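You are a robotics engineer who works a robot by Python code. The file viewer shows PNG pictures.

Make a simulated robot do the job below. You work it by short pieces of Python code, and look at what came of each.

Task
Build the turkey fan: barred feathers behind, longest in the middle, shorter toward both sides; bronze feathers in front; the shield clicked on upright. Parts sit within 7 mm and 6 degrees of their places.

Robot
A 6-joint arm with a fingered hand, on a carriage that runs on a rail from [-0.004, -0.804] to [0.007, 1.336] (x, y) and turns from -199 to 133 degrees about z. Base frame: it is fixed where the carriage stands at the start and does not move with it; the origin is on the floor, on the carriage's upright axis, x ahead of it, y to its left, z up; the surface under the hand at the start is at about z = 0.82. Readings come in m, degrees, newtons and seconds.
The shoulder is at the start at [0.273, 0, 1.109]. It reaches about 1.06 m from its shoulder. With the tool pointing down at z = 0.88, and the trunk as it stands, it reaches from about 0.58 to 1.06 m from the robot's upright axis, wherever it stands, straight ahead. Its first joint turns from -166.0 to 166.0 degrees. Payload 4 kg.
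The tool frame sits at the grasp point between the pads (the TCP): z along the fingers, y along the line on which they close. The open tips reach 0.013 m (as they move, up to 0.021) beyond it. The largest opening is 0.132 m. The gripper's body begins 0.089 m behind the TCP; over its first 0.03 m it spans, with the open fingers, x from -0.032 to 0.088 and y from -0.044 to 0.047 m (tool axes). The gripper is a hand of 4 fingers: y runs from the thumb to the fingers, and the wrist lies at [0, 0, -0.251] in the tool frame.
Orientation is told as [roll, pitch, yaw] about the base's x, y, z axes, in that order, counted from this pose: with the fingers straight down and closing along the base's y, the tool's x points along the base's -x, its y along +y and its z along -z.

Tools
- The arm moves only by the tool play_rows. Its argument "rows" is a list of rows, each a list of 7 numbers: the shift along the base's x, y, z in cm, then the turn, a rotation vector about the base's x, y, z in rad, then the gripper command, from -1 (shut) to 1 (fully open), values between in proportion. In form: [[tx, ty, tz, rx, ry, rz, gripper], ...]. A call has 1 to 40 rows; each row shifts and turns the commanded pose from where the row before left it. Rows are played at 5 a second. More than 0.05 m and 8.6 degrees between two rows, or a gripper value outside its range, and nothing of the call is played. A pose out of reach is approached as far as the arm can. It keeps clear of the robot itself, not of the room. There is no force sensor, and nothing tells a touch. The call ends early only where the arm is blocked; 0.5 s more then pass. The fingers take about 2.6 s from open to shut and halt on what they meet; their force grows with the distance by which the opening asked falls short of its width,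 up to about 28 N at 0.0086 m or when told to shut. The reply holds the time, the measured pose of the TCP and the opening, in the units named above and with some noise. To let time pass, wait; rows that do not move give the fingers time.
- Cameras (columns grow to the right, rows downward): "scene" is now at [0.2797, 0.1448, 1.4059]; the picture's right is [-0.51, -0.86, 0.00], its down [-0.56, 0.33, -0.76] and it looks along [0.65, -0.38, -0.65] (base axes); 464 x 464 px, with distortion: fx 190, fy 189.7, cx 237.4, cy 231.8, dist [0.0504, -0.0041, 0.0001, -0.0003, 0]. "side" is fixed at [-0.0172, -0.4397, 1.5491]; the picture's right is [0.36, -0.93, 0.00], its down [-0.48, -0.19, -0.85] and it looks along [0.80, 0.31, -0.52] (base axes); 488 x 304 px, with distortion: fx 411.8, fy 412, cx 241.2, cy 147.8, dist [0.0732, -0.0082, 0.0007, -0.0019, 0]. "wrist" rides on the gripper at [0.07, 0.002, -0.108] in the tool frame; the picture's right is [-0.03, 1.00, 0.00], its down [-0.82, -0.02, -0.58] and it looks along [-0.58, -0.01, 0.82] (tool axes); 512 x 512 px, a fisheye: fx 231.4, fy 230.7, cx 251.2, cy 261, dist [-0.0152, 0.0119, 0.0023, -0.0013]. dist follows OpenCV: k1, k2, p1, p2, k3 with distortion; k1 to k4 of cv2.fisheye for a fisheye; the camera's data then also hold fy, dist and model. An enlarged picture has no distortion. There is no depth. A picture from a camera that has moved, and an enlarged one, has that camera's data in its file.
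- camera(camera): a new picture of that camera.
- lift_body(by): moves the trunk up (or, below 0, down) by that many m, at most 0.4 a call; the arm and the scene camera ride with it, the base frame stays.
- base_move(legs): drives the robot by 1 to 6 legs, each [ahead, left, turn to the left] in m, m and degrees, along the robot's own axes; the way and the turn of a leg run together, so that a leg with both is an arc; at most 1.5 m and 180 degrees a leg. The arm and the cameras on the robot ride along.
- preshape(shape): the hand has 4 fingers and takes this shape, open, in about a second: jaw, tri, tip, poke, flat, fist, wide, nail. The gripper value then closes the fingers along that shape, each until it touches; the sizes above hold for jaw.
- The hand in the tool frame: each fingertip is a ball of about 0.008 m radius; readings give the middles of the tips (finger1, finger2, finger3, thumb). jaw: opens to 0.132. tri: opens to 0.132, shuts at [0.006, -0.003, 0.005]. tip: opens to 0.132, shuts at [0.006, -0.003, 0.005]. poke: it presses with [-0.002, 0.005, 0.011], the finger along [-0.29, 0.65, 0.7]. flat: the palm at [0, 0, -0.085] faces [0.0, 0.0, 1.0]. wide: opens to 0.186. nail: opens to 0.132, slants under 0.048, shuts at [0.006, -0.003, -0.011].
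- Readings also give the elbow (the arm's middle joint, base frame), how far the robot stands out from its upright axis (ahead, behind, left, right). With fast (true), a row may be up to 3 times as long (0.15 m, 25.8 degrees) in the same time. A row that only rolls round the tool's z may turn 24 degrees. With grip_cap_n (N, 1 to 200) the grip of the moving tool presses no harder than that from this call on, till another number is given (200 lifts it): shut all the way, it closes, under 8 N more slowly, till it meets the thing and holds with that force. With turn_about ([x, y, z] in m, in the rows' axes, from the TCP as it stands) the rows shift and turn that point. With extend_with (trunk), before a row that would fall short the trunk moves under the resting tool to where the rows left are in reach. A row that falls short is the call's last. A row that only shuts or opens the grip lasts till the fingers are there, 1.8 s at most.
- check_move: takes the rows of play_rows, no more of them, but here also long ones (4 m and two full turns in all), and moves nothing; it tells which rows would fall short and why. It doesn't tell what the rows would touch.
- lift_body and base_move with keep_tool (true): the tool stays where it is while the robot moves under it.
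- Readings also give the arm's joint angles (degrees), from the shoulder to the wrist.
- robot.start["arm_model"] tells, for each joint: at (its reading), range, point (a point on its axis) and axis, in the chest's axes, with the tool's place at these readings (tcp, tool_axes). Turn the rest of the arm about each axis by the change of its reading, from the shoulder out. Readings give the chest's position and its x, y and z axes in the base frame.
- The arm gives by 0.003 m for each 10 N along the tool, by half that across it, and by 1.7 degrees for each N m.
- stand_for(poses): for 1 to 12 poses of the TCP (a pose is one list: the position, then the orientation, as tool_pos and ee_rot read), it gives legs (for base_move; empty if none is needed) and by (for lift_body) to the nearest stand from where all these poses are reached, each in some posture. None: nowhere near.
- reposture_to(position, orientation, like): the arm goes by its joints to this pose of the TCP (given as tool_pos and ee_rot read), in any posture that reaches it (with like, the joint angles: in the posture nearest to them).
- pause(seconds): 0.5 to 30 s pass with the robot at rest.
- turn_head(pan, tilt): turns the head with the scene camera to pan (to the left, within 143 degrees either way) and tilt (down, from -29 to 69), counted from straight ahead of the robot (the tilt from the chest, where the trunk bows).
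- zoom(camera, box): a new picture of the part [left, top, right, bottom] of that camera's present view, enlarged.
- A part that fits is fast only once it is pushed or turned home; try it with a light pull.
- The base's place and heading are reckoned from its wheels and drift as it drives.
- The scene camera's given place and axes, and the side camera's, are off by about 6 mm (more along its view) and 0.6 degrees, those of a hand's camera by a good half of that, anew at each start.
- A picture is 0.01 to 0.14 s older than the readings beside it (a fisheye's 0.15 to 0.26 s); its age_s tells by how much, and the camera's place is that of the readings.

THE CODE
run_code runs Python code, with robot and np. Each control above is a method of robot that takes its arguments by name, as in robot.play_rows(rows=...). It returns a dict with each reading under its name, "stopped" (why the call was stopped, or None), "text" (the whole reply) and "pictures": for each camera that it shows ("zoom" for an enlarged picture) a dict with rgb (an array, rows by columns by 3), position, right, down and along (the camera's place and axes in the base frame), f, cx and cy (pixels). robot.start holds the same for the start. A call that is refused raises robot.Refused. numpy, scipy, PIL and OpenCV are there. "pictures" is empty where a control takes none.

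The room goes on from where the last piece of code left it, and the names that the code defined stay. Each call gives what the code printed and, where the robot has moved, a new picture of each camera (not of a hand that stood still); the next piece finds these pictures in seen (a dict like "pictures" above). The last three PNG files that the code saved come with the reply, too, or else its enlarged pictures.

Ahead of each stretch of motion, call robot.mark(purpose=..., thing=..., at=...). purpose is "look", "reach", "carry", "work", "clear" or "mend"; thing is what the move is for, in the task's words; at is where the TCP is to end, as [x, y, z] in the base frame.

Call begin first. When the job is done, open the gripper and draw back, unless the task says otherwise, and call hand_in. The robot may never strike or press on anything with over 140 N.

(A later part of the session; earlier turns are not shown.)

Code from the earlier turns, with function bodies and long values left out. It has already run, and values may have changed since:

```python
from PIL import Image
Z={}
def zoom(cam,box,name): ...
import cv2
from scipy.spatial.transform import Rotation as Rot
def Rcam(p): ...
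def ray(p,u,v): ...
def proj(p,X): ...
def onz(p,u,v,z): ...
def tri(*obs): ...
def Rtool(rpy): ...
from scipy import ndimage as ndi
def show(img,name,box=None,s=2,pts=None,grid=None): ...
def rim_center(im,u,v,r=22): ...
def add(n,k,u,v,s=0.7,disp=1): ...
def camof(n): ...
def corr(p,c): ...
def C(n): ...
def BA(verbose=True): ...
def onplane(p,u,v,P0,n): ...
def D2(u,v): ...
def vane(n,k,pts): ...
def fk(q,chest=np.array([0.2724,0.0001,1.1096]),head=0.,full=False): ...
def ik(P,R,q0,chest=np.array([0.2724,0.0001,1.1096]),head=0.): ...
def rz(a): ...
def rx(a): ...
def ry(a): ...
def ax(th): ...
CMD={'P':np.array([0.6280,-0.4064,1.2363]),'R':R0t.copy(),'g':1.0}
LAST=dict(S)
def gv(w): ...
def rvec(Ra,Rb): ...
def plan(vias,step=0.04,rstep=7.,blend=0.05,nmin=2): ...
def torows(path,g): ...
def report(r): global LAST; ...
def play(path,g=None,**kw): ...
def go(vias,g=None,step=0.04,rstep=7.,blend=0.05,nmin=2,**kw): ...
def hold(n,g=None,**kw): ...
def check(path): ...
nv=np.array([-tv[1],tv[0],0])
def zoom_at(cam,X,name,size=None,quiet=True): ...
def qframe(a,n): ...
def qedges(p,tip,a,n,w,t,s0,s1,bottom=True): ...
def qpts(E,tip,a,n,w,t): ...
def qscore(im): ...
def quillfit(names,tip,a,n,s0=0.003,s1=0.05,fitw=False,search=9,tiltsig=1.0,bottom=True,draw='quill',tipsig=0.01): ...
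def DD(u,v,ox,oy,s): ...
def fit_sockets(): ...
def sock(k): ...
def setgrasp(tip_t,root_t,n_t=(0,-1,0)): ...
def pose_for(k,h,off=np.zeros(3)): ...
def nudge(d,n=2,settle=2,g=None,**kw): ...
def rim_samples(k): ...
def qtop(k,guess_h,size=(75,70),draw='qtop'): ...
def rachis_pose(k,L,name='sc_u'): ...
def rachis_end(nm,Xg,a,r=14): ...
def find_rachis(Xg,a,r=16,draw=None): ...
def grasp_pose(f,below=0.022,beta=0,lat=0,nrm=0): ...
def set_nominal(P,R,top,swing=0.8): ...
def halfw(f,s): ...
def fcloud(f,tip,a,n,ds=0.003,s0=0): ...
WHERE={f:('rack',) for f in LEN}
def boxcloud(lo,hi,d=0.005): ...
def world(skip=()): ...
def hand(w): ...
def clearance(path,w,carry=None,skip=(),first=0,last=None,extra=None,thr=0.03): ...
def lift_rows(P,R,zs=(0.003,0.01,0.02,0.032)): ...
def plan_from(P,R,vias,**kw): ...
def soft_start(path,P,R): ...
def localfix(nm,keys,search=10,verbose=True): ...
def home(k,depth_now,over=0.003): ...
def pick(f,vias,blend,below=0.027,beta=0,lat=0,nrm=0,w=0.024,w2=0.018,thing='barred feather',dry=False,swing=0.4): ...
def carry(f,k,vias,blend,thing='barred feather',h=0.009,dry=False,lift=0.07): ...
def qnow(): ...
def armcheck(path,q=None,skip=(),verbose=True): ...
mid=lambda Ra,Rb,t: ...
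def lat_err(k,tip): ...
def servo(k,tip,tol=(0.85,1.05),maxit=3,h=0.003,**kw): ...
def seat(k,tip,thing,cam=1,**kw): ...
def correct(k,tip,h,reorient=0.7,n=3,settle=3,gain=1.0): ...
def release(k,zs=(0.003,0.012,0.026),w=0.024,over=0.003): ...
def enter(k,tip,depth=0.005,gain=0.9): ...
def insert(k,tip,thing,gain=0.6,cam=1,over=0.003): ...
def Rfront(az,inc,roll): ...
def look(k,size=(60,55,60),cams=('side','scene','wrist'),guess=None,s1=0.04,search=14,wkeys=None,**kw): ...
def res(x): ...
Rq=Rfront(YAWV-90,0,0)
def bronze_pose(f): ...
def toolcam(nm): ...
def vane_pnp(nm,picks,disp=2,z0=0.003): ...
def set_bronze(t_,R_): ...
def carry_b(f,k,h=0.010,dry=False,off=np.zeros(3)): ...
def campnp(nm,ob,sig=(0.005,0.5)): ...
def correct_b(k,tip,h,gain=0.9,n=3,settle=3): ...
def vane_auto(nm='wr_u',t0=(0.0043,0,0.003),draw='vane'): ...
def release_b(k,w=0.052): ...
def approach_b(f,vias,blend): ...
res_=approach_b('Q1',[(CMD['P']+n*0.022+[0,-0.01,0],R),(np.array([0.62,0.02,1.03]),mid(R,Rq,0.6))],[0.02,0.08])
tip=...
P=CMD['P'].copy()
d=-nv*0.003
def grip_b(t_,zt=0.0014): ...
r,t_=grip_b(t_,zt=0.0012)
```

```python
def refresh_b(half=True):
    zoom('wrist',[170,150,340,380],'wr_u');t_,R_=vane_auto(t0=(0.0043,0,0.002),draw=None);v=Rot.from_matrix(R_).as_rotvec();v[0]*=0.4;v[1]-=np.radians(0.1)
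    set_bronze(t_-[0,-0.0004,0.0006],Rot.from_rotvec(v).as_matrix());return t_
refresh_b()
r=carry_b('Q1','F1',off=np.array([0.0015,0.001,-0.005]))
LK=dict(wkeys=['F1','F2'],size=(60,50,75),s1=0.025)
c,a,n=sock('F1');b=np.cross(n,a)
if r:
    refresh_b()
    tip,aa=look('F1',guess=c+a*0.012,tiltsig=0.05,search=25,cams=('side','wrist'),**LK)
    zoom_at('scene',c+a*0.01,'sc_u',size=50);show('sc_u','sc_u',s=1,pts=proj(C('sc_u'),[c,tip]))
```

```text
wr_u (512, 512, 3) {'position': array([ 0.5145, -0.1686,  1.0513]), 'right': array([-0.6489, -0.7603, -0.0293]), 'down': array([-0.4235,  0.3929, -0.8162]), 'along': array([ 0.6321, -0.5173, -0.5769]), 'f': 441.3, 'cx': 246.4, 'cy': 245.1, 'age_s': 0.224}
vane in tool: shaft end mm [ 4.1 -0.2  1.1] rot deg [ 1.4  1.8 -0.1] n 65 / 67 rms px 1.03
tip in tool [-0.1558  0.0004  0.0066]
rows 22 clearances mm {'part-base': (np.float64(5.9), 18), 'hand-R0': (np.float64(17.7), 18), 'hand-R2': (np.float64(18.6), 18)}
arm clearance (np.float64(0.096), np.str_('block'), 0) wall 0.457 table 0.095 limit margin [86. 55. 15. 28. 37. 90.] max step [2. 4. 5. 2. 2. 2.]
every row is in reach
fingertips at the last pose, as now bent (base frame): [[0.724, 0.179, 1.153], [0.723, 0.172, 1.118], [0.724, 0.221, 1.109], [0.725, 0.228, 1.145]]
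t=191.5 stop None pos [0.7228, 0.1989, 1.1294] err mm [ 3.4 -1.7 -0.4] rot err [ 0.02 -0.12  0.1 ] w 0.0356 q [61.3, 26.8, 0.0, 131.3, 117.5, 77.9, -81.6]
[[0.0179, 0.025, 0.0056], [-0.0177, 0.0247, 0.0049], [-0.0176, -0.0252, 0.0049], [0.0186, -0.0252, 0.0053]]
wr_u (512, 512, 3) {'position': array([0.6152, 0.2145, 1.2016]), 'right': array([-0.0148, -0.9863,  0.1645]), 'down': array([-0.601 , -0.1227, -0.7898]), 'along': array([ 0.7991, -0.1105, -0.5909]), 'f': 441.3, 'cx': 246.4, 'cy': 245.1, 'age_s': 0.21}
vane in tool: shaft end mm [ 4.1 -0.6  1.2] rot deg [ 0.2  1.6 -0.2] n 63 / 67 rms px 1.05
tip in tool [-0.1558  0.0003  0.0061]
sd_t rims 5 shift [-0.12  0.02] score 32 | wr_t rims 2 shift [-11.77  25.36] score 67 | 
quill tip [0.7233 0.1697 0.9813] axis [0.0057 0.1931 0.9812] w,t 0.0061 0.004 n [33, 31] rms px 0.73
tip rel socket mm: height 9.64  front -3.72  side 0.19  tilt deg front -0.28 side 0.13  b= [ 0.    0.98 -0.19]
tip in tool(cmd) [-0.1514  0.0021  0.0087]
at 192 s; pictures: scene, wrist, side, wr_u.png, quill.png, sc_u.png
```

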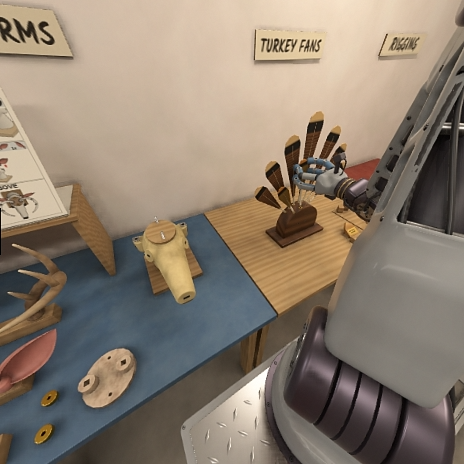

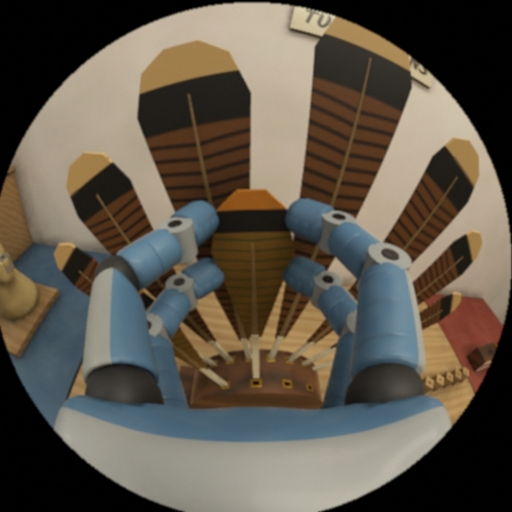

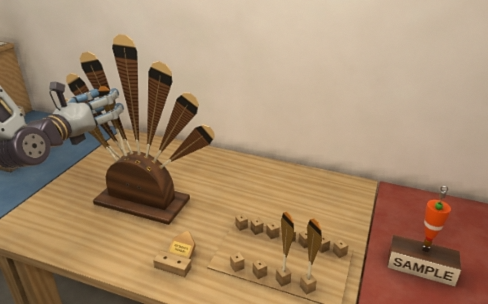

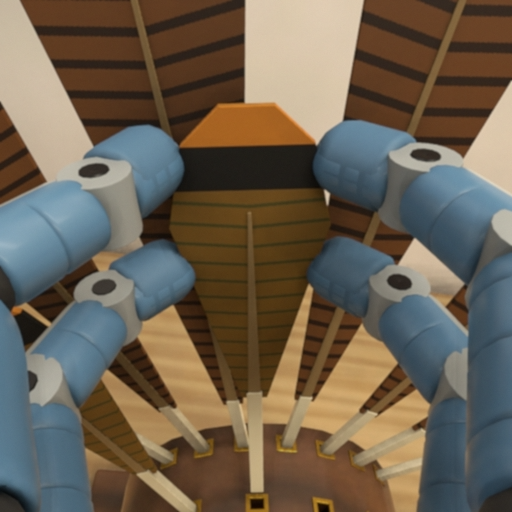

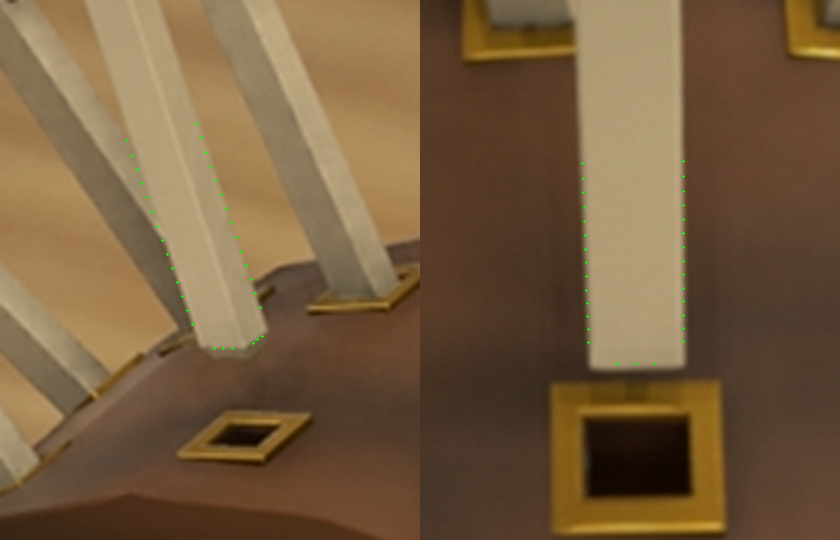

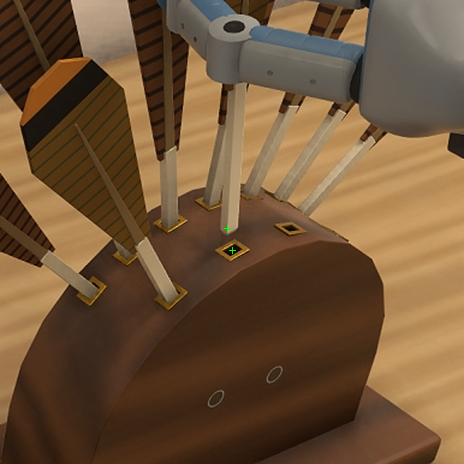

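```python
def seat_b(k,tip,cams=('side','scene','wrist'),cam=1):
    c,a,n=sock(k);correct_b(k,tip,0.004,gain=0.85)
    for it in range(3):
        tip,aa=look(k,tiltsig=0.05,search=14,cams=cams,**LK);e=lat_err(k,tip)
        if abs(e[0])<0.8 and abs(e[1])<0.9: break
        correct_b(k,tip,0.0028,gain=0.8,n=1)
    else: print('not centred');return tip,False
    ok=insert(k,tip,'bronze feather',gain=0.8,cam=cam,over=0.002);print('seated',ok);return tip,ok
tip,ok=seat_b('F1',tip)
```

```text
t=192.8 stop None pos [0.7164, 0.1989, 1.1258] err mm [ 0.2 -0.5  1.5] rot err [ 0.02 -0.12 -0.  ] w 0.0356 q [62.1, 27.3, 0.0, 131.5, 116.9, 78.5, -82.1]
sd_t rims 4 shift [-0.08  0.08] score 32 | sc_t rims 7 shift [0.08 0.32] score 22 | wr_t rims 2 shift [-4.5  27.77] score 53 | 
quill tip [0.7176 0.168  0.9775] axis [0.0056 0.193  0.9812] w,t 0.006 0.004 n [34, 34, 31] rms px 0.63
tip rel socket mm: height 5.59  front 1.97  side -0.75  tilt deg front -0.27 side 0.13  b= [ 0.    0.98 -0.19]
tip in tool(cmd) [-0.1499  0.0029  0.0062]
t=193.7 stop None pos [0.7182, 0.1993, 1.1231] err mm [ 0.4 -0.1  1.7] rot err [ 0.02 -0.12 -0.  ] w 0.0356 q [61.9, 27.6, 0.0, 131.5, 117.2, 78.5, -82.5]
sd_t rims 4 shift [-0.1   0.07] score 32 | sc_t rims 7 shift [0.09 0.33] score 22 | wr_t rims 2 shift [-11.55  21.87] score 58 | 
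quill tip [0.719  0.1684 0.9751] axis [0.0053 0.1931 0.9812] w,t 0.006 0.004 n [33, 34, 31] rms px 0.69
tip rel socket mm: height 3.23  front 0.56  side 0.11  tilt deg front -0.26 side 0.13  b= [ 0.    0.98 -0.19]
tip in tool(cmd) [-0.1495  0.0027  0.006 ]
t=195.2 stop None pos [0.718, 0.1983, 1.1157] err mm [-0.2  0.5  2.3] rot err [ 0.02 -0.12 -0.  ] w 0.0356 q [61.9, 28.8, 0.0, 131.3, 117.4, 79.0, -83.4]
[[0.0179, 0.025, 0.0056], [-0.0177, 0.0247, 0.0049], [-0.0176, -0.0252, 0.0049], [0.0186, -0.0252, 0.0053]]
quill top over mouth (scene, side) mm [97.8 74. ] -> depth [-19.8   4. ]
t=197.3 stop None pos [0.7182, 0.1918, 1.0845] err mm [0.  0.1 2.4] rot err [-0.   -0.31  0.02] w 0.0356 q [62.4, 33.4, 0.0, 130.4, 117.4, 81.0, -86.7]
[[0.0179, 0.025, 0.0056], [-0.0177, 0.0247, 0.0049], [-0.0176, -0.0252, 0.0049], [0.0186, -0.0252, 0.0053]]
quill top over mouth (scene, side) mm [65.1 86.8] -> depth [12.9 -8.8]
seated False
at 197 s; pictures: scene, wrist, side, quill.png, qtop.png
```

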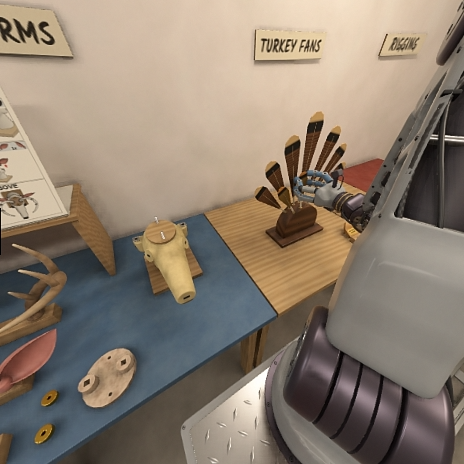

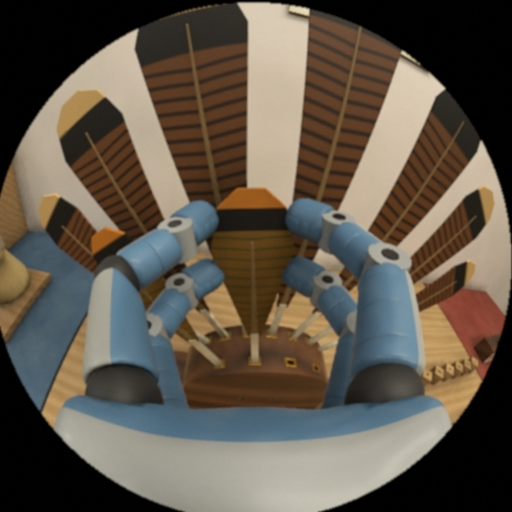

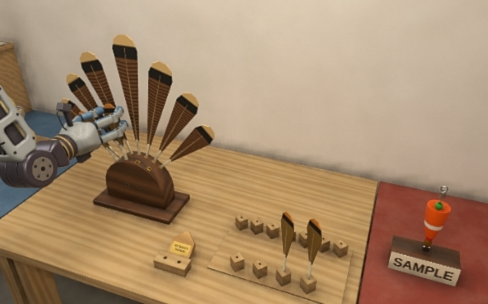

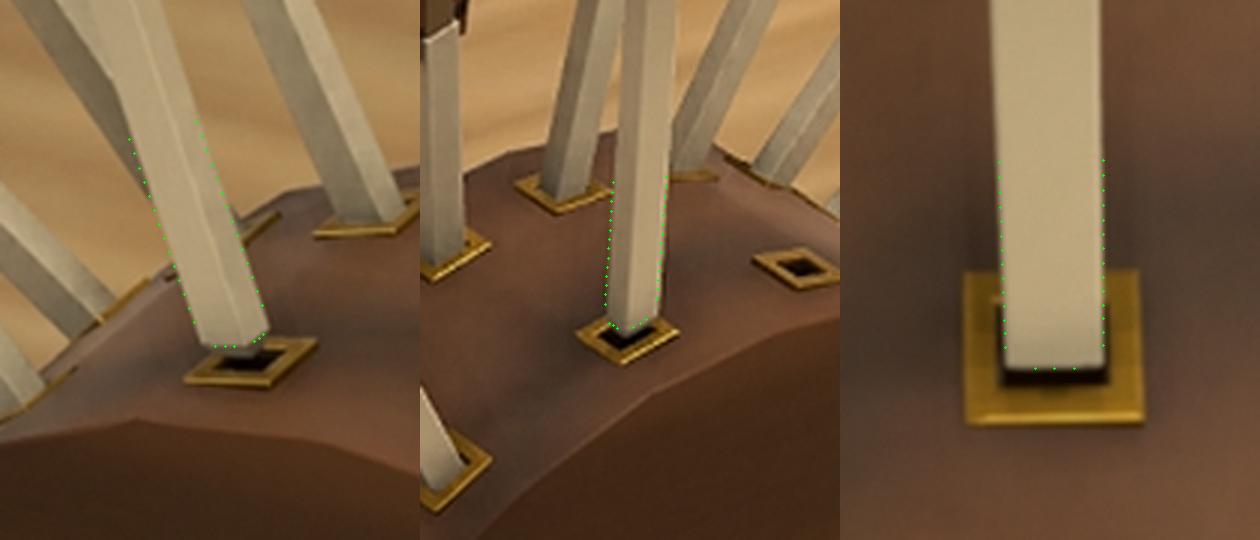

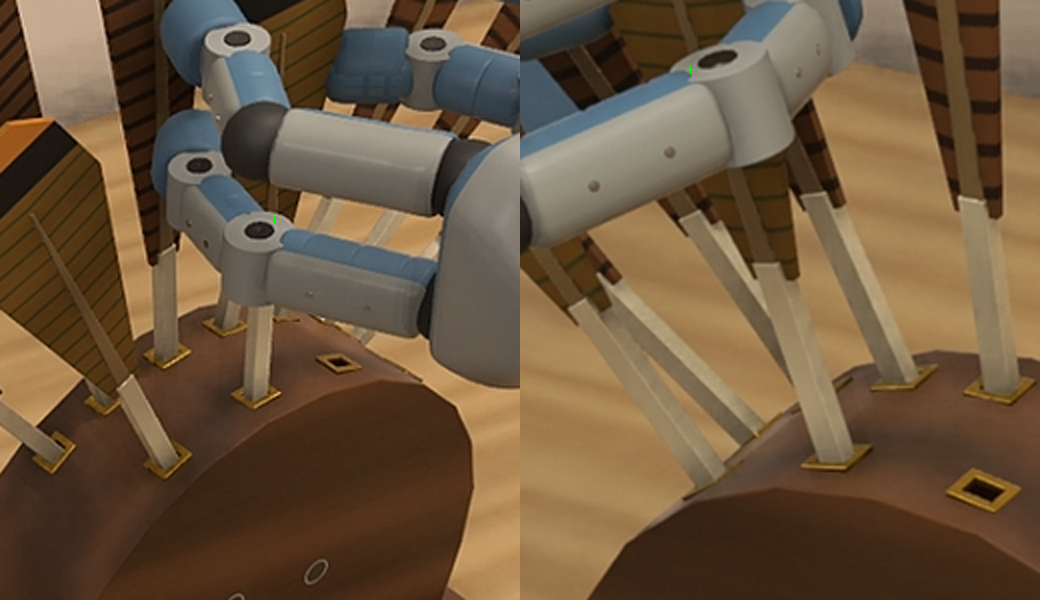

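```python
def qtop(k,guess_h,size=(75,70),draw='qtop'):
    c,a,n=sock(k)
    zoom_at('side',c+a*0.035,'sd_t',size=size[0]);zoom_at('scene',c+a*0.035,'sc_t',size=size[1]);hs=[];ims=[]
    for nm in('sc_t','sd_t'):
        p=C(nm);B=cv2.GaussianBlur(Z[nm]['rgb'][...,2].astype(np.float32),(0,0),0.6);ss=np.arange(guess_h+0.070,guess_h+0.088,0.0001)
        b=np.cross(n,a);best=None
        for o in np.arange(-0.002,0.0021,0.001):
            uv=proj(p,c+n*0.002+b*o+ss[:,None]*a);pr=ndi.map_coordinates(B,uv.T[::-1],order=1,mode='nearest');g=pr[:-24]-pr[24:];j=np.argmax(g)
            top=np.nonzero(g>=g[j]-0.1*abs(g[j]))[0];top=top[np.abs(top-j)<25]
            if best is None or g[j]>best[0]: best=(g[j],ss[int(top.mean())+12],o)
        hs.append(best[1]);u,v=proj(p,c+a*0.035)[0];H,W=B.shape;u=int(np.clip(u,130,W-130));v=int(np.clip(v,150,H-150))
        ims.append(show(nm,None,box=[u-130,v-150,u+130,v+150],s=2,pts=proj(p,[c+n*0.002+a*best[1]])))
    if draw: Image.fromarray(np.hstack(ims)).save(draw+'.png')
    print('quill top over mouth (scene, side) mm',np.round(np.array(hs)*1000,1),'-> depth',np.round(78-np.array(hs)*1000,1));return hs
hs=qtop('F1',-0.034)
if abs(hs[1]-0.0445)<0.0018:
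    WHERE['Q1']=('F1',);print(end='');clearance([(CMD['P'],CMD['R'])],0.05,skip=('Q1',))
    robot.mark(purpose='clear',thing='bronze feather',at=(CMD['P']+n*0.04).tolist())
    release_b('F1',w=0.050)
    R=CMD['R'];res_=approach_b('Q2',[(CMD['P']+n*0.025+[0,-0.01,0],R),(np.array([0.61,-0.03,1.04]),mid(R,Rq,0.6))],[0.02,0.08])
```

```text
quill top over mouth (scene, side) mm [52.1 41.3] -> depth [25.9 36.7]
at 197 s; pictures: qtop.png
```

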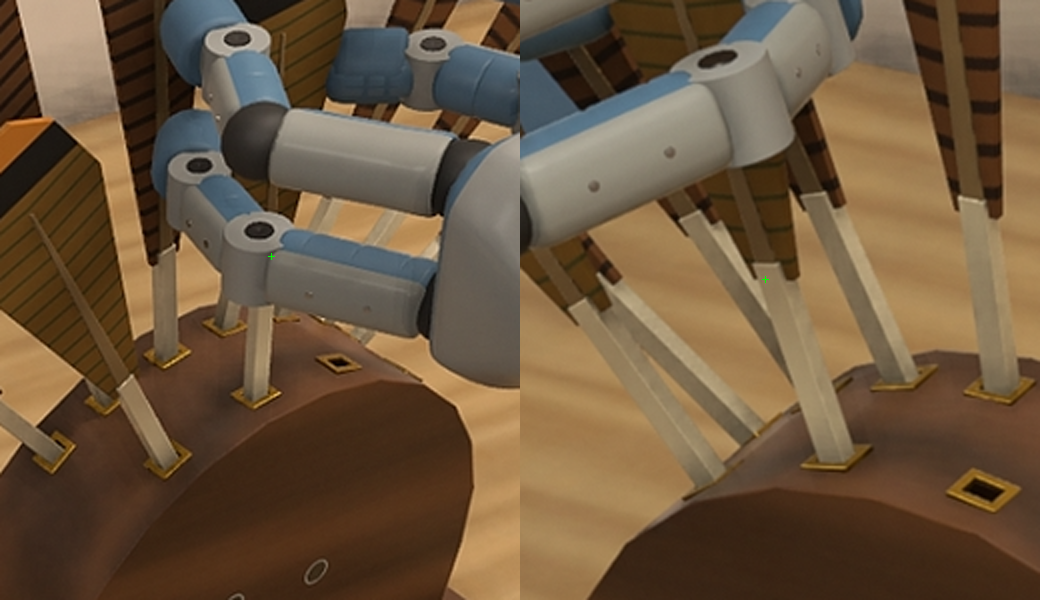

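```python
def qtop(k,guess_h,size=(75,70),draw='qtop'):
    c,a,n=sock(k)
    zoom_at('side',c+a*0.035,'sd_t',size=size[0]);zoom_at('scene',c+a*0.035,'sc_t',size=size[1]);hs=[];ims=[]
    for nm in('sc_t','sd_t'):
        p=C(nm);B=cv2.GaussianBlur(Z[nm]['rgb'][...,2].astype(np.float32),(0,0),0.6);ss=np.arange(guess_h+0.070,guess_h+0.088,0.0001);b=np.cross(n,a)
        pr=np.mean([ndi.map_coordinates(B,proj(p,c+n*0.002+b*o+ss[:,None]*a).T[::-1],order=1,mode='nearest') for o in(-.001,0,.001)],0)
        cs=np.cumsum(pr);g=np.array([(cs[j]-cs[j-15])-(cs[j+15]-cs[j]) for j in range(15,len(ss)-15)]);hs.append(ss[np.argmax(g)+15])
        u,v=proj(p,c+a*0.035)[0];H,W=B.shape;u=int(np.clip(u,130,W-130));v=int(np.clip(v,150,H-150))
        ims.append(show(nm,None,box=[u-130,v-150,u+130,v+150],s=2,pts=proj(p,[c+n*0.002+a*hs[-1]])))
    if draw: Image.fromarray(np.hstack(ims)).save(draw+'.png')
    print('quill top over mouth (scene, side) mm',np.round(np.array(hs)*1000,1),'-> depth',np.round(78-np.array(hs)*1000,1));return hs
hs=qtop('F1',-0.034,draw=None)
WHERE['Q1']=('F1',);o=clearance([(CMD['P'],CMD['R'])],0.05,skip=('Q1',))
if min(v[0] for v in o.values())>0.002:
    robot.mark(purpose='clear',thing='bronze feather',at=(CMD['P']+n*0.04).tolist())
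    release_b('F1',w=0.050)
    R=CMD['R'];res_=approach_b('Q2',[(CMD['P']+n*0.025+[0,-0.01,0],R),(np.array([0.61,-0.03,1.04]),mid(R,Rq,0.6))],[0.02,0.08])
```

```text
quill top over mouth (scene, side) mm [52.3 44.9] -> depth [25.7 33.1]
rows 1 clearances mm {'hand-R2': (np.float64(19.3), 0), 'hand-R0': (np.float64(19.2), 0), 'hand-R1': (np.float64(22.1), 0), 'hand-Q0': (np.float64(2.5), 0)}
t=198.0 stop None pos [0.7175, 0.1922, 1.0844] err mm [-0.7  0.3  1.3] rot err [ 0.02 -0.14 -0.  ] w 0.0378 q [62.4, 33.4, 0.0, 130.5, 117.4, 80.9, -86.6]
t=199.3 stop None pos [0.6928, 0.1934, 1.0847] err mm [0.6 1.4 1.6] rot err [ 0.03 -0.08  0.09] w 0.0495 q [65.6, 32.8, 0.0, 132.3, 114.5, 82.2, -87.4]
rows 22 clearances mm {'hand-Q2': (np.float64(8.1), 18)}
arm clearance (np.float64(0.113), np.str_('block'), 16) wall 0.496 table 0.091 limit margin [81. 49. 14. 32. 32. 85.] max step [3. 4. 8. 3. 4. 3.]
every row is in reach
fingertips at the last pose, as now bent (base frame): [[0.579, -0.32, 1.0], [0.58, -0.319, 0.964], [0.622, -0.269, 0.964], [0.621, -0.27, 1.001]]
t=203.8 stop None pos [0.5981, -0.2908, 0.9814] err mm [1.3 0.4 1.2] rot err [-0.  0.  0.] w 0.0542 q [79.4, 69.0, 0.0, 66.8, 131.6, 57.2, -58.6]
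wr_u (512, 512, 3) {'position': array([ 0.5151, -0.2226,  1.0515]), 'right': array([-0.6471, -0.762 , -0.0227]), 'down': array([-0.427 ,  0.3871, -0.8172]), 'along': array([ 0.6315, -0.5192, -0.5759]), 'f': 441.3, 'cx': 246.4, 'cy': 245.1, 'age_s': 0.226}
vane in tool: shaft end mm [3.1 0.3 5.4] rot deg [0.6 1.  0.3] n 67 / 67 rms px 1.06
at 204 s; pictures: scene, wrist, side, wr_u.png, vane.png
```

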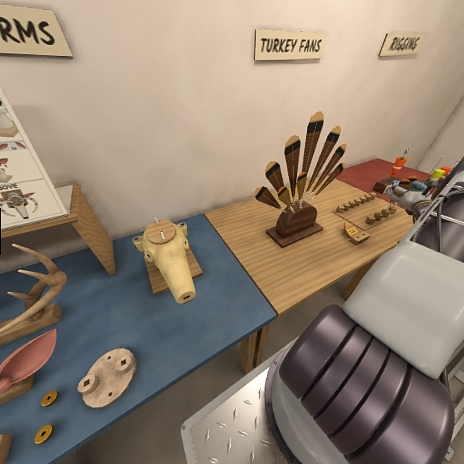

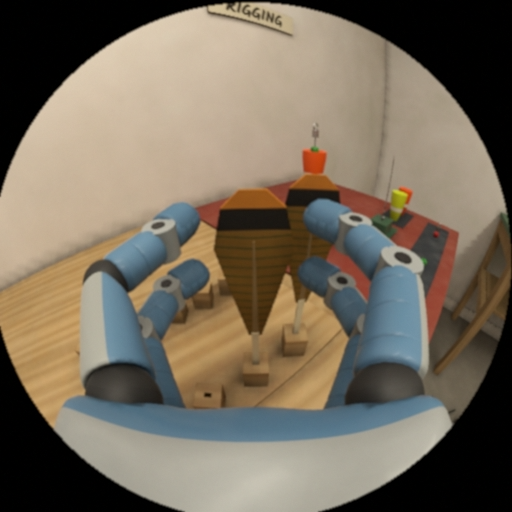

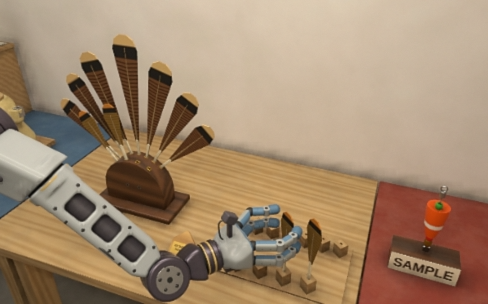

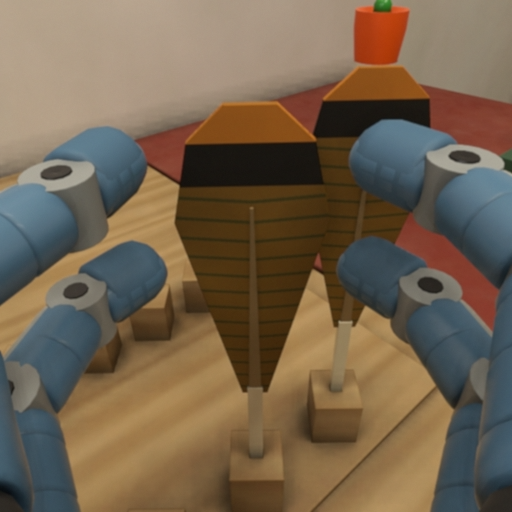

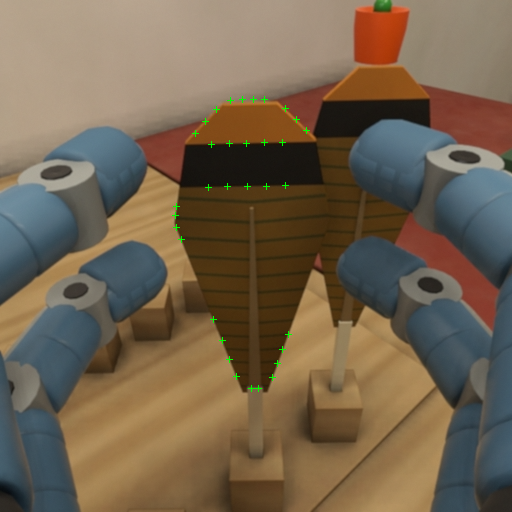

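```python
def release_b(k,w=0.050):
    P,R=CMD['P'].copy(),CMD['R'].copy();c,a,n=sock(k)
    play([(P,R)],gv(w))
    return play([(P+n*x+a*0.001,R) for x in(0.004,0.013,0.026)],gv(w))
r,t_=grip_b(res_[0],zt=0.0008)
if 0.034<r['width']<0.040 and -0.0015<t_[2]<0.0036:
    refresh_b();r=carry_b('Q2','F2',off=np.array([-0.0005,0.001,-0.005]))
    LK=dict(wkeys=['F2','F3'],size=(60,50,75),s1=0.025)
    c,a,n=sock('F2');b=np.cross(n,a)
    if r:
        refresh_b()
        tip,aa=look('F2',guess=c+a*0.011,tiltsig=0.05,search=25,**LK)
```

```text
t=204.5 stop None pos [0.601, -0.2957, 0.9804] err mm [ 1.2 -1.   1.7] rot err [-0.1   0.01  0.  ] w 0.0487 q [79.2, 69.7, 0.0, 65.5, 131.5, 56.7, -58.2]
t=205.8 stop None pos [0.6008, -0.2956, 0.9805] err mm [ 1.  -0.9  1.8] rot err [-0.2   0.01 -0.2 ] w 0.0351 q [79.2, 69.7, 0.0, 65.6, 131.5, 56.7, -58.2]
t=206.1 stop None pos [0.6008, -0.2956, 0.9805] err mm [ 1.  -0.9  1.8] rot err [-0.  0. -0.] w 0.035 q [79.2, 69.7, 0.0, 65.6, 131.5, 56.7, -58.2]
[[0.0182, 0.025, 0.0044], [-0.0183, 0.0248, 0.005], [-0.018, -0.025, 0.0059], [0.0184, -0.0264, 0.0046]]
wr_u (512, 512, 3) {'position': array([ 0.5177, -0.2267,  1.0499]), 'right': array([-0.6471, -0.7621, -0.0237]), 'down': array([-0.4283,  0.3889, -0.8157]), 'along': array([ 0.6309, -0.5177, -0.5781]), 'f': 441.3, 'cx': 246.4, 'cy': 245.1, 'age_s': 0.239}
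vane in tool: shaft end mm [ 5.1 -0.5  0.9] rot deg [0.4 0.9 0.1] n 67 / 67 rms px 1.06
tip in tool [-0.1549 -0.0004  0.004 ]
wr_u (512, 512, 3) {'position': array([ 0.5177, -0.2267,  1.0499]), 'right': array([-0.6471, -0.7621, -0.0237]), 'down': array([-0.4283,  0.3889, -0.8157]), 'along': array([ 0.6309, -0.5177, -0.5781]), 'f': 441.3, 'cx': 246.4, 'cy': 245.1, 'age_s': 0.239}
vane in tool: shaft end mm [ 5.1 -0.5  0.8] rot deg [0.4 0.9 0.1] n 67 / 67 rms px 1.06
tip in tool [-0.1548 -0.0004  0.0038]
rows 21 clearances mm {'part-base': (np.float64(5.2), 17), 'hand-R6': (np.float64(20.0), 17)}
arm clearance (np.float64(0.115), np.str_('block'), 0) wall 0.459 table 0.094 limit margin [ 85.  49.  31.  33.  37. 114.] max step [2. 4. 5. 2. 3. 2.]
every row is in reach
fingertips at the last pose, as now bent (base frame): [[0.722, 0.075, 1.143], [0.722, 0.082, 1.108], [0.722, 0.131, 1.117], [0.723, 0.125, 1.153]]
t=210.4 stop None pos [0.7156, 0.1028, 1.128] err mm [-1.5 -0.2 -0.7] rot err [-0.02 -0.06 -0.07] w 0.035 q [67.6, 34.0, 0.0, 116.1, 109.8, 78.1, -51.2]
[[0.0182, 0.025, 0.0044], [-0.0183, 0.0248, 0.005], [-0.018, -0.025, 0.0059], [0.0184, -0.0264, 0.0046]]
wr_u (512, 512, 3) {'position': array([0.6087, 0.0891, 1.1967]), 'right': array([-0.0101, -0.9765, -0.2151]), 'down': array([-0.5872,  0.1799, -0.7892]), 'along': array([ 0.8094,  0.1183, -0.5753]), 'f': 441.3, 'cx': 246.4, 'cy': 245.1, 'age_s': 0.224}
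vane in tool: shaft end mm [ 5.3 -0.5  0.7] rot deg [ 0.5  1.4 -0.1] n 60 / 67 rms px 0.96
tip in tool [-0.1546  0.0003  0.0049]
sd_t rims 8 shift [0.01 0.54] score 32 | sc_t rims 5 shift [0.32 0.57] score 20 | wr_t rims 2 shift [-3.84 29.17] score 48 | 
quill tip [0.7176 0.13   0.9811] axis [-0.0085 -0.1862  0.9825] w,t 0.006 0.004 n [32, 18, 31] rms px 0.98
tip rel socket mm: height 9.67  front 1.74  side -1.71  tilt deg front 0.44 side 0.26  b= [0.   0.98 0.19]
tip in tool(cmd) [-0.1501  0.0014  0.0025]
at 210 s; pictures: scene, wrist, side, vane.png, wr_u.png, quill.png
```

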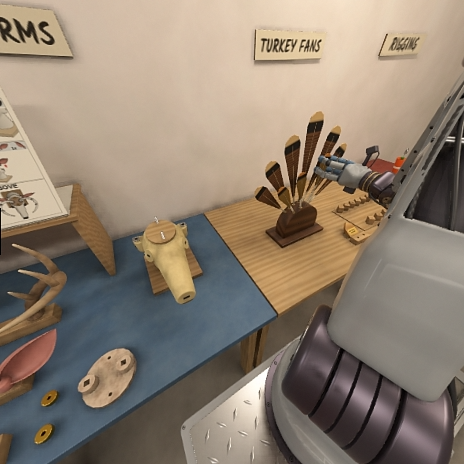

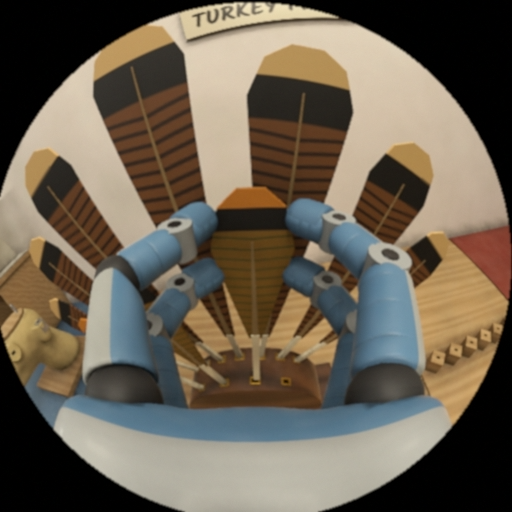

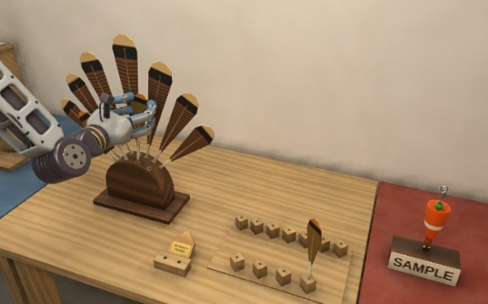

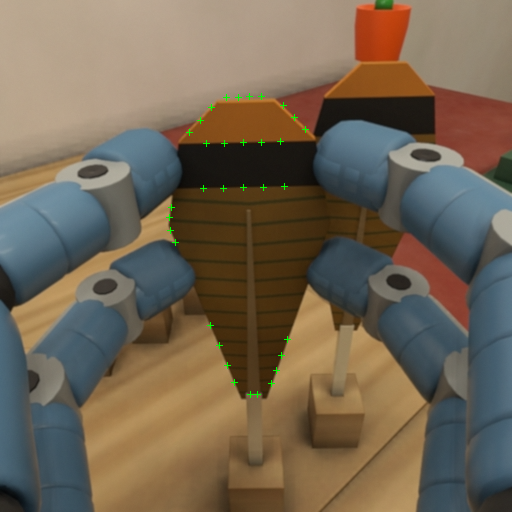

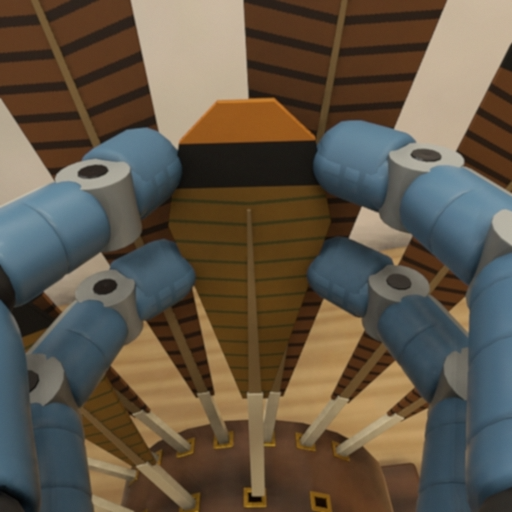

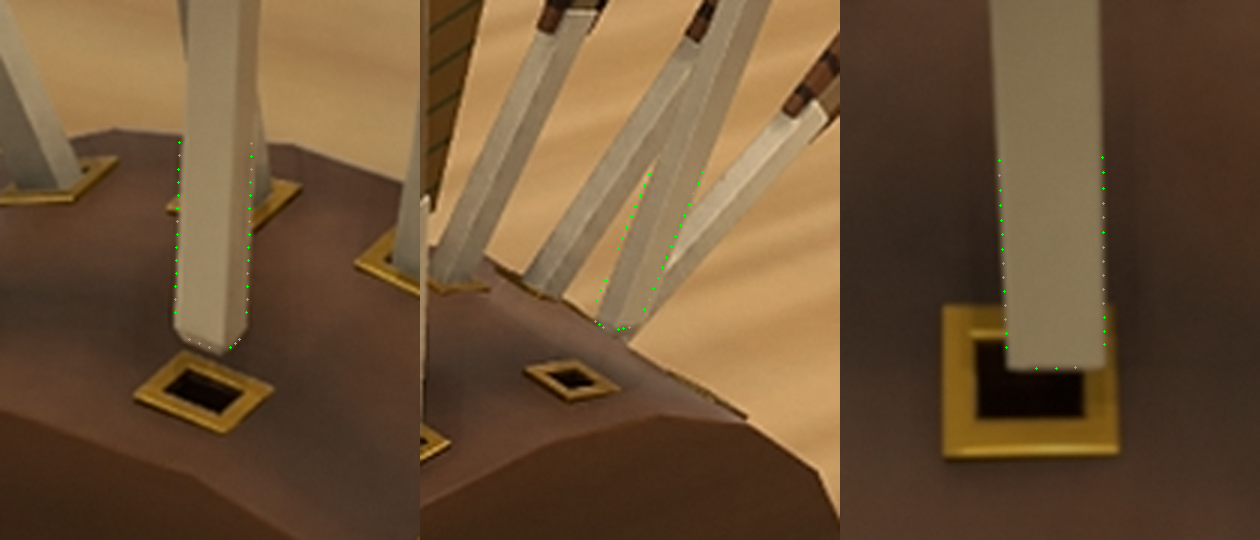

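```python
def wdepth(k):
    c,a,n=sock(k)
    r=robot.zoom(camera='wrist',box=[170,150,340,380]);Z['wr_u']=r['pictures']['zoom'];t_,R_=vane_auto(t0=(0.0046,0,0.0015),draw=None)
    zoom_at('wrist',c+a*0.008,'wr_t',size=90);tc=toolcam('wr_t');localfix('wr_t',LK['wkeys'],search=36);uv=proj(C('wr_t'),c)[0]
    X=onplane(tc,*uv,t_+R_@[0,0,0.0007],R_[:,2]);d=0.161+(R_.T@(X-t_))[0];print('depth by wrist mm %.1f'%(d*1000));return d
def seat_b(k,tip,cams=('side','wrist')):
    c,a,n=sock(k);correct_b(k,tip,0.004,gain=0.8)
    for it in range(3):
        tip,aa=look(k,tiltsig=0.05,search=14,cams=cams,**LK);e=lat_err(k,tip)
        if abs(e[0])<0.8 and abs(e[1])<0.9: break
        correct_b(k,tip,0.0028,gain=0.8,n=1)
    else: print('not centred');return tip,False
    d0=wdepth(k)
    robot.mark(purpose='work',thing='bronze feather',at=(CMD['P']-a*0.037).tolist())
    h0=(tip-c)@a;hs=enter(k,tip,gain=0.8);d=wdepth(k)-d0-h0;print('entered by',d)
    if not 0.0028<d<0.009: print('NOT ENTERED?');return tip,False
    hs=home(k,d,over=0.002);d=wdepth(k)-d0-h0;print('depth',d);return tip,abs(d-0.0335)<0.003
tip,ok=seat_b('F2',tip);print(ok)
```

```text
t=211.7 stop None pos [0.7189, 0.1041, 1.1246] err mm [ 0.4 -1.3  1.2] rot err [-0.02 -0.04 -0.17] w 0.035 q [67.2, 34.4, 0.0, 116.3, 110.3, 78.1, -51.7]
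sd_t rims 7 shift [-0.03  0.58] score 30 | wr_t rims 2 shift [-10.8   18.85] score 56 | 
quill tip [0.7212 0.1322 0.9764] axis [-0.009  -0.1863  0.9825] w,t 0.0061 0.004 n [28, 31] rms px 0.51
tip rel socket mm: height 4.62  front -1.80  side -0.45  tilt deg front 0.47 side 0.26  b= [0.   0.98 0.19]
tip in tool(cmd) [-0.1494  0.0015  0.0046]
t=212.6 stop None pos [0.7173, 0.1046, 1.1239] err mm [ 0.2 -1.5  2.2] rot err [-0.02 -0.04 -0.17] w 0.0351 q [67.2, 34.5, 0.0, 116.4, 110.3, 78.2, -52.0]
sd_t rims 7 shift [-0.01  0.58] score 30 | wr_t rims 2 shift [-6.3  26.87] score 56 | 
quill tip [0.7202 0.1329 0.9751] axis [-0.0088 -0.1869  0.9823] w,t 0.0061 0.004 n [34, 31] rms px 0.70
tip rel socket mm: height 3.25  front -0.84  side 0.03  tilt deg front 0.45 side 0.22  b= [0.   0.98 0.19]
tip in tool(cmd) [-0.149   0.0014  0.0051]
t=213.5 stop None pos [0.7155, 0.1059, 1.1232] err mm [-0.9 -0.3  1.9] rot err [-0.02 -0.04 -0.17] w 0.0351 q [67.3, 34.4, 0.0, 116.7, 110.2, 78.3, -52.1]
sd_t rims 7 shift [-0.01  0.6 ] score 30 | wr_t rims 2 shift [-4.53 31.69] score 46 | 
quill tip [0.7191 0.1339 0.9746] axis [-0.0089 -0.1868  0.9824] w,t 0.0061 0.004 n [29, 31] rms px 0.39
tip rel socket mm: height 2.55  front 0.28  side 0.90  tilt deg front 0.46 side 0.23  b= [0.   0.98 0.19]
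tip in tool(cmd) [-0.1492  0.0005  0.0046]
vane in tool: shaft end mm [ 5.5 -0.2  0.1] rot deg [ 0.4  1.2 -0. ] n 61 / 67 rms px 0.78
wr_t rims 2 shift [-3.73 26.38] score 47 | depth by wrist mm -5.7
t=215.1 stop None pos [0.7175, 0.1051, 1.1187] err mm [ 0.9 -1.8  5. ] rot err [-0.11 -0.25 -0.29] w 0.0354 q [67.3, 35.2, 0.0, 116.7, 110.6, 78.7, -53.0]
[[0.0174, 0.0261, 0.0051], [-0.0183, 0.0248, 0.005], [-0.018, -0.025, 0.0059], [0.0185, -0.0249, 0.0055]]
quill top over mouth (scene, side) mm [78.6 66.5] -> depth [-0.6 11.5]
vane in tool: shaft end mm [ 6.1 -0.5  2.5] rot deg [ 0.3 -0.1  0.1] n 61 / 67 rms px 0.77
wr_t rims 2 shift [-4.7  19.61] score 41 | depth by wrist mm 0.3
entered by 0.003475658480723345
t=217.5 stop None pos [0.7145, 0.115, 1.0834] err mm [-2.2  1.9  1.4] rot err [ 0.18 -0.01 -0.27] w 0.0 q [67.1, 38.6, 0.0, 117.9, 111.4, 80.2, -57.3]
[[0.0186, 0.0046, 0.0051], [-0.0186, 0.0046, 0.0046], [-0.0181, -0.0068, 0.0059], [0.0175, -0.0063, 0.005]]
quill top over mouth (scene, side) mm [38.  37.5] -> depth [40.  40.5]
vane in tool: shaft end mm [ 6.1 -5.6  8. ] rot deg [ 0.4 -4.1 -1.2] n 23 / 67 rms px 1.18
wr_t rims 2 shift [-3.13 24.75] score 46 | depth by wrist mm 42.8
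depth 0.04597317923851761
False
at 218 s; pictures: scene, wrist, side, quill.png, qtop.png
```

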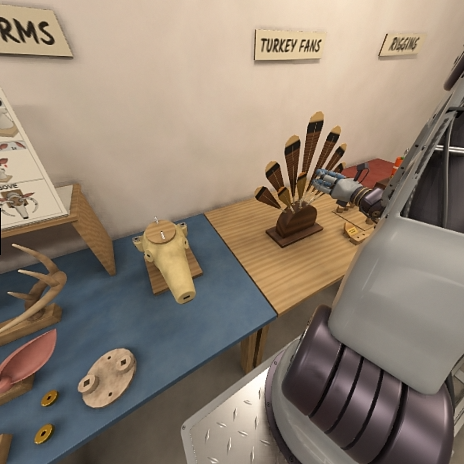

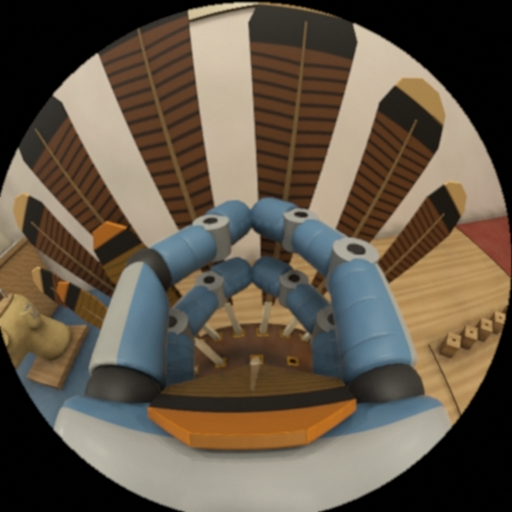

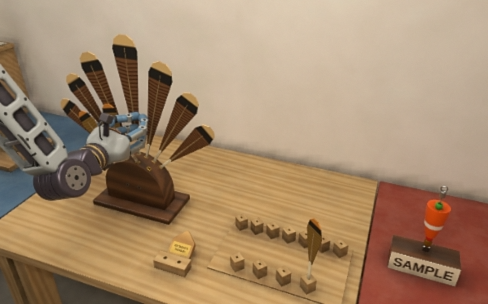

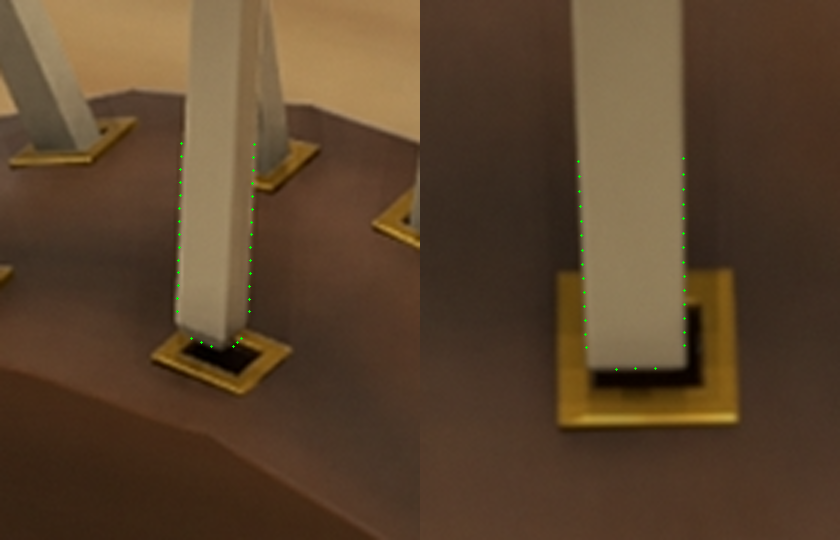

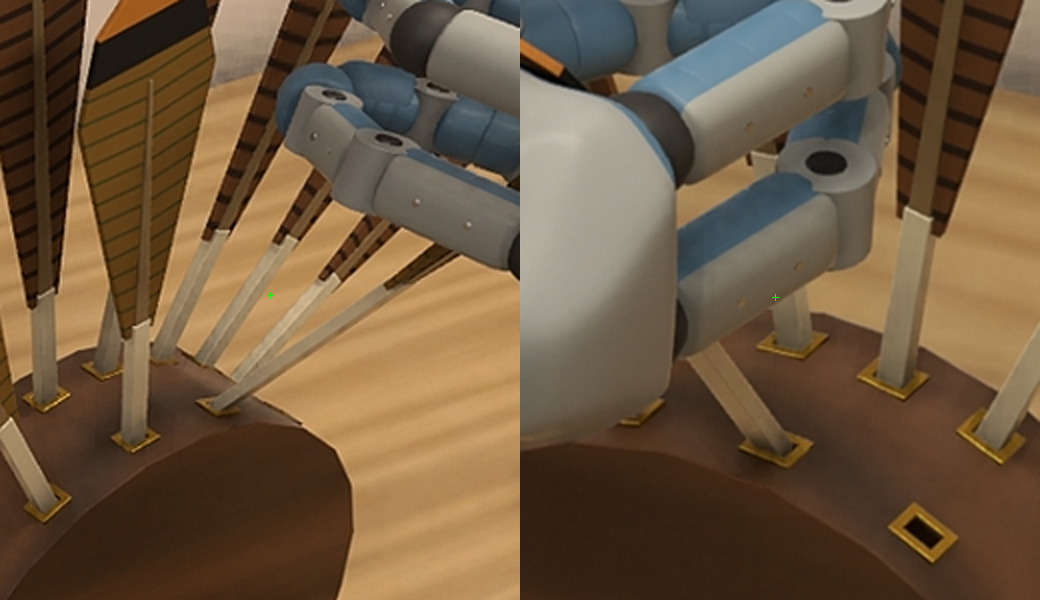

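```python
c,a,n=sock('F2');b=np.cross(n,a)
zoom('wrist',[130,290,380,470],'wr_u');zoom_at('side',np.array([0.66,0.11,1.08]),'sd_u',size=110);zoom_at('scene',np.array([0.67,0.11,1.06]),'sc_u',size=75)
show('wr_u','wr_u',s=2);show('sd_u','sd_u',s=2);show('sc_u','sc_u',s=2);print(LAST['tool_pos'],CMD['P'])
```

```text
wr_u (512, 512, 3) {'position': array([0.6088, 0.0998, 1.1517]), 'right': array([-0.0099, -0.9769, -0.2133]), 'down': array([-0.5866,  0.1784, -0.7899]), 'along': array([ 0.8098,  0.1173, -0.5748]), 'f': 282.7, 'cx': 245.3, 'cy': 21.0, 'age_s': 0.221}
[0.7145, 0.115, 1.0834] [0.7167 0.1131 1.082 ]
at 218 s; pictures: wr_u.png, sd_u.png, sc_u.png
```

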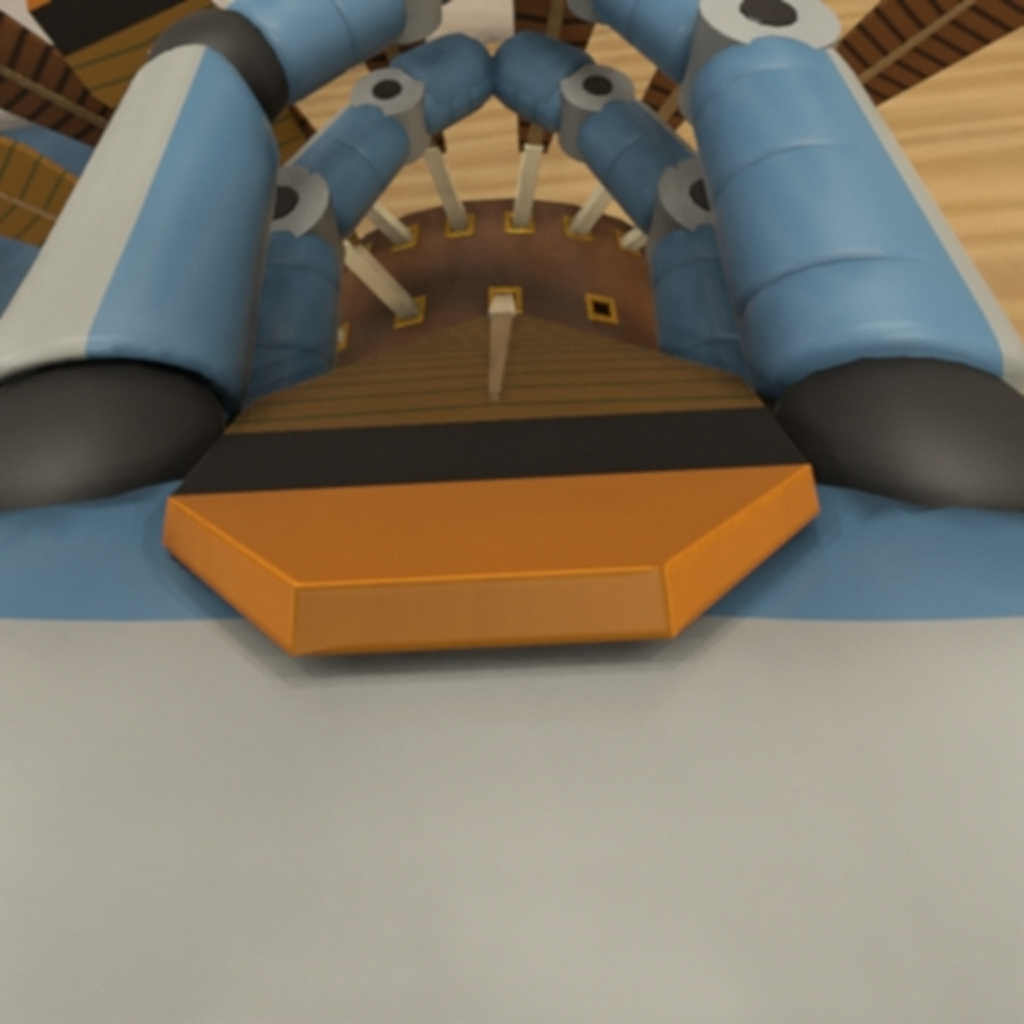

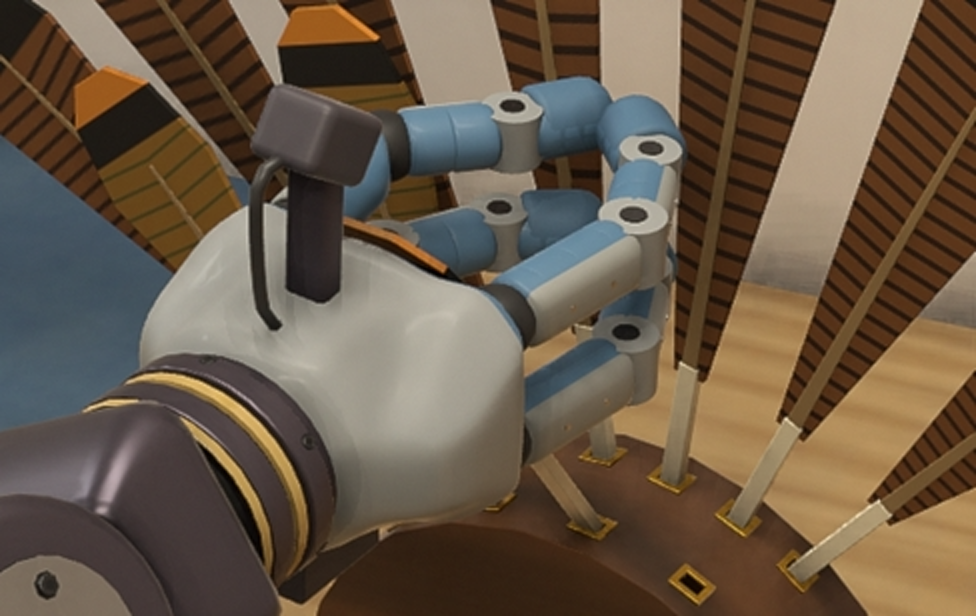

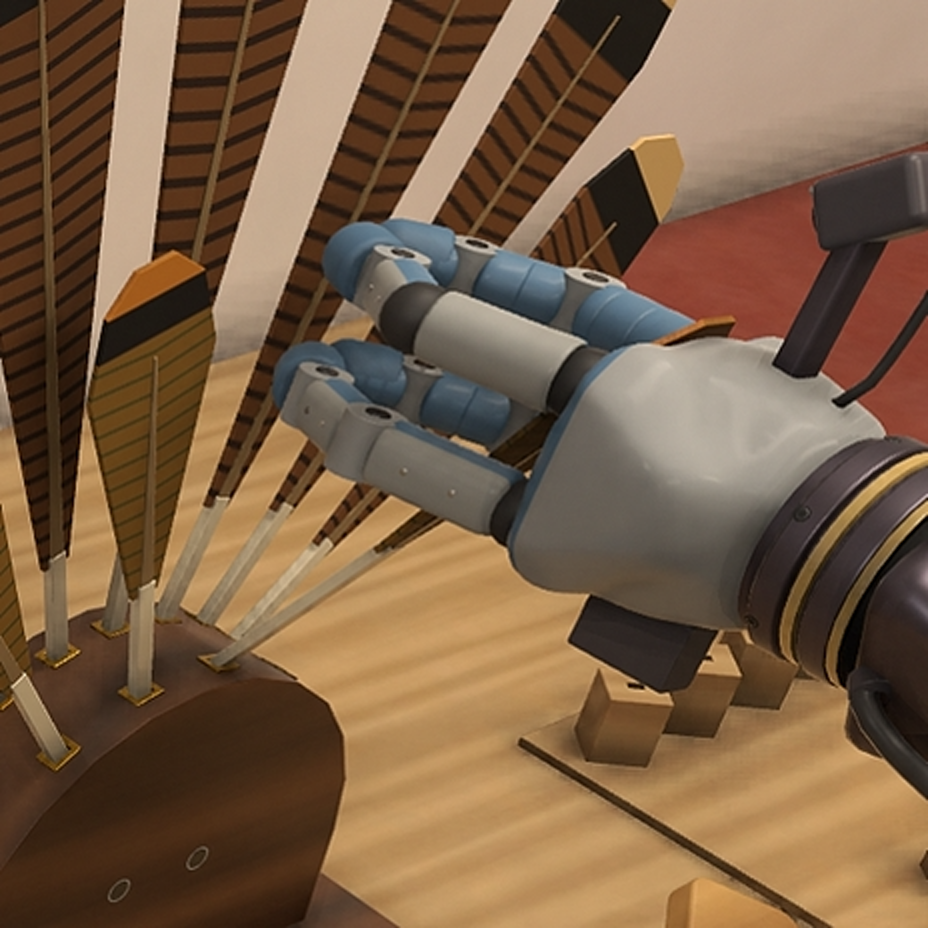

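```python
zoom_at('side',c,'sd_t',size=40);zoom_at('scene',c,'sc_t',size=30);zoom_at('wrist',c,'wr_t',size=70)
show('sd_t','sd_t',s=2,pts=proj(C('sd_t'),[c]));show('sc_t','sc_t',s=1,pts=proj(C('sc_t'),[c]));show('wr_t','wr_t',s=1);
```

```text
at 218 s; pictures: sd_t.png, sc_t.png, wr_t.png
```

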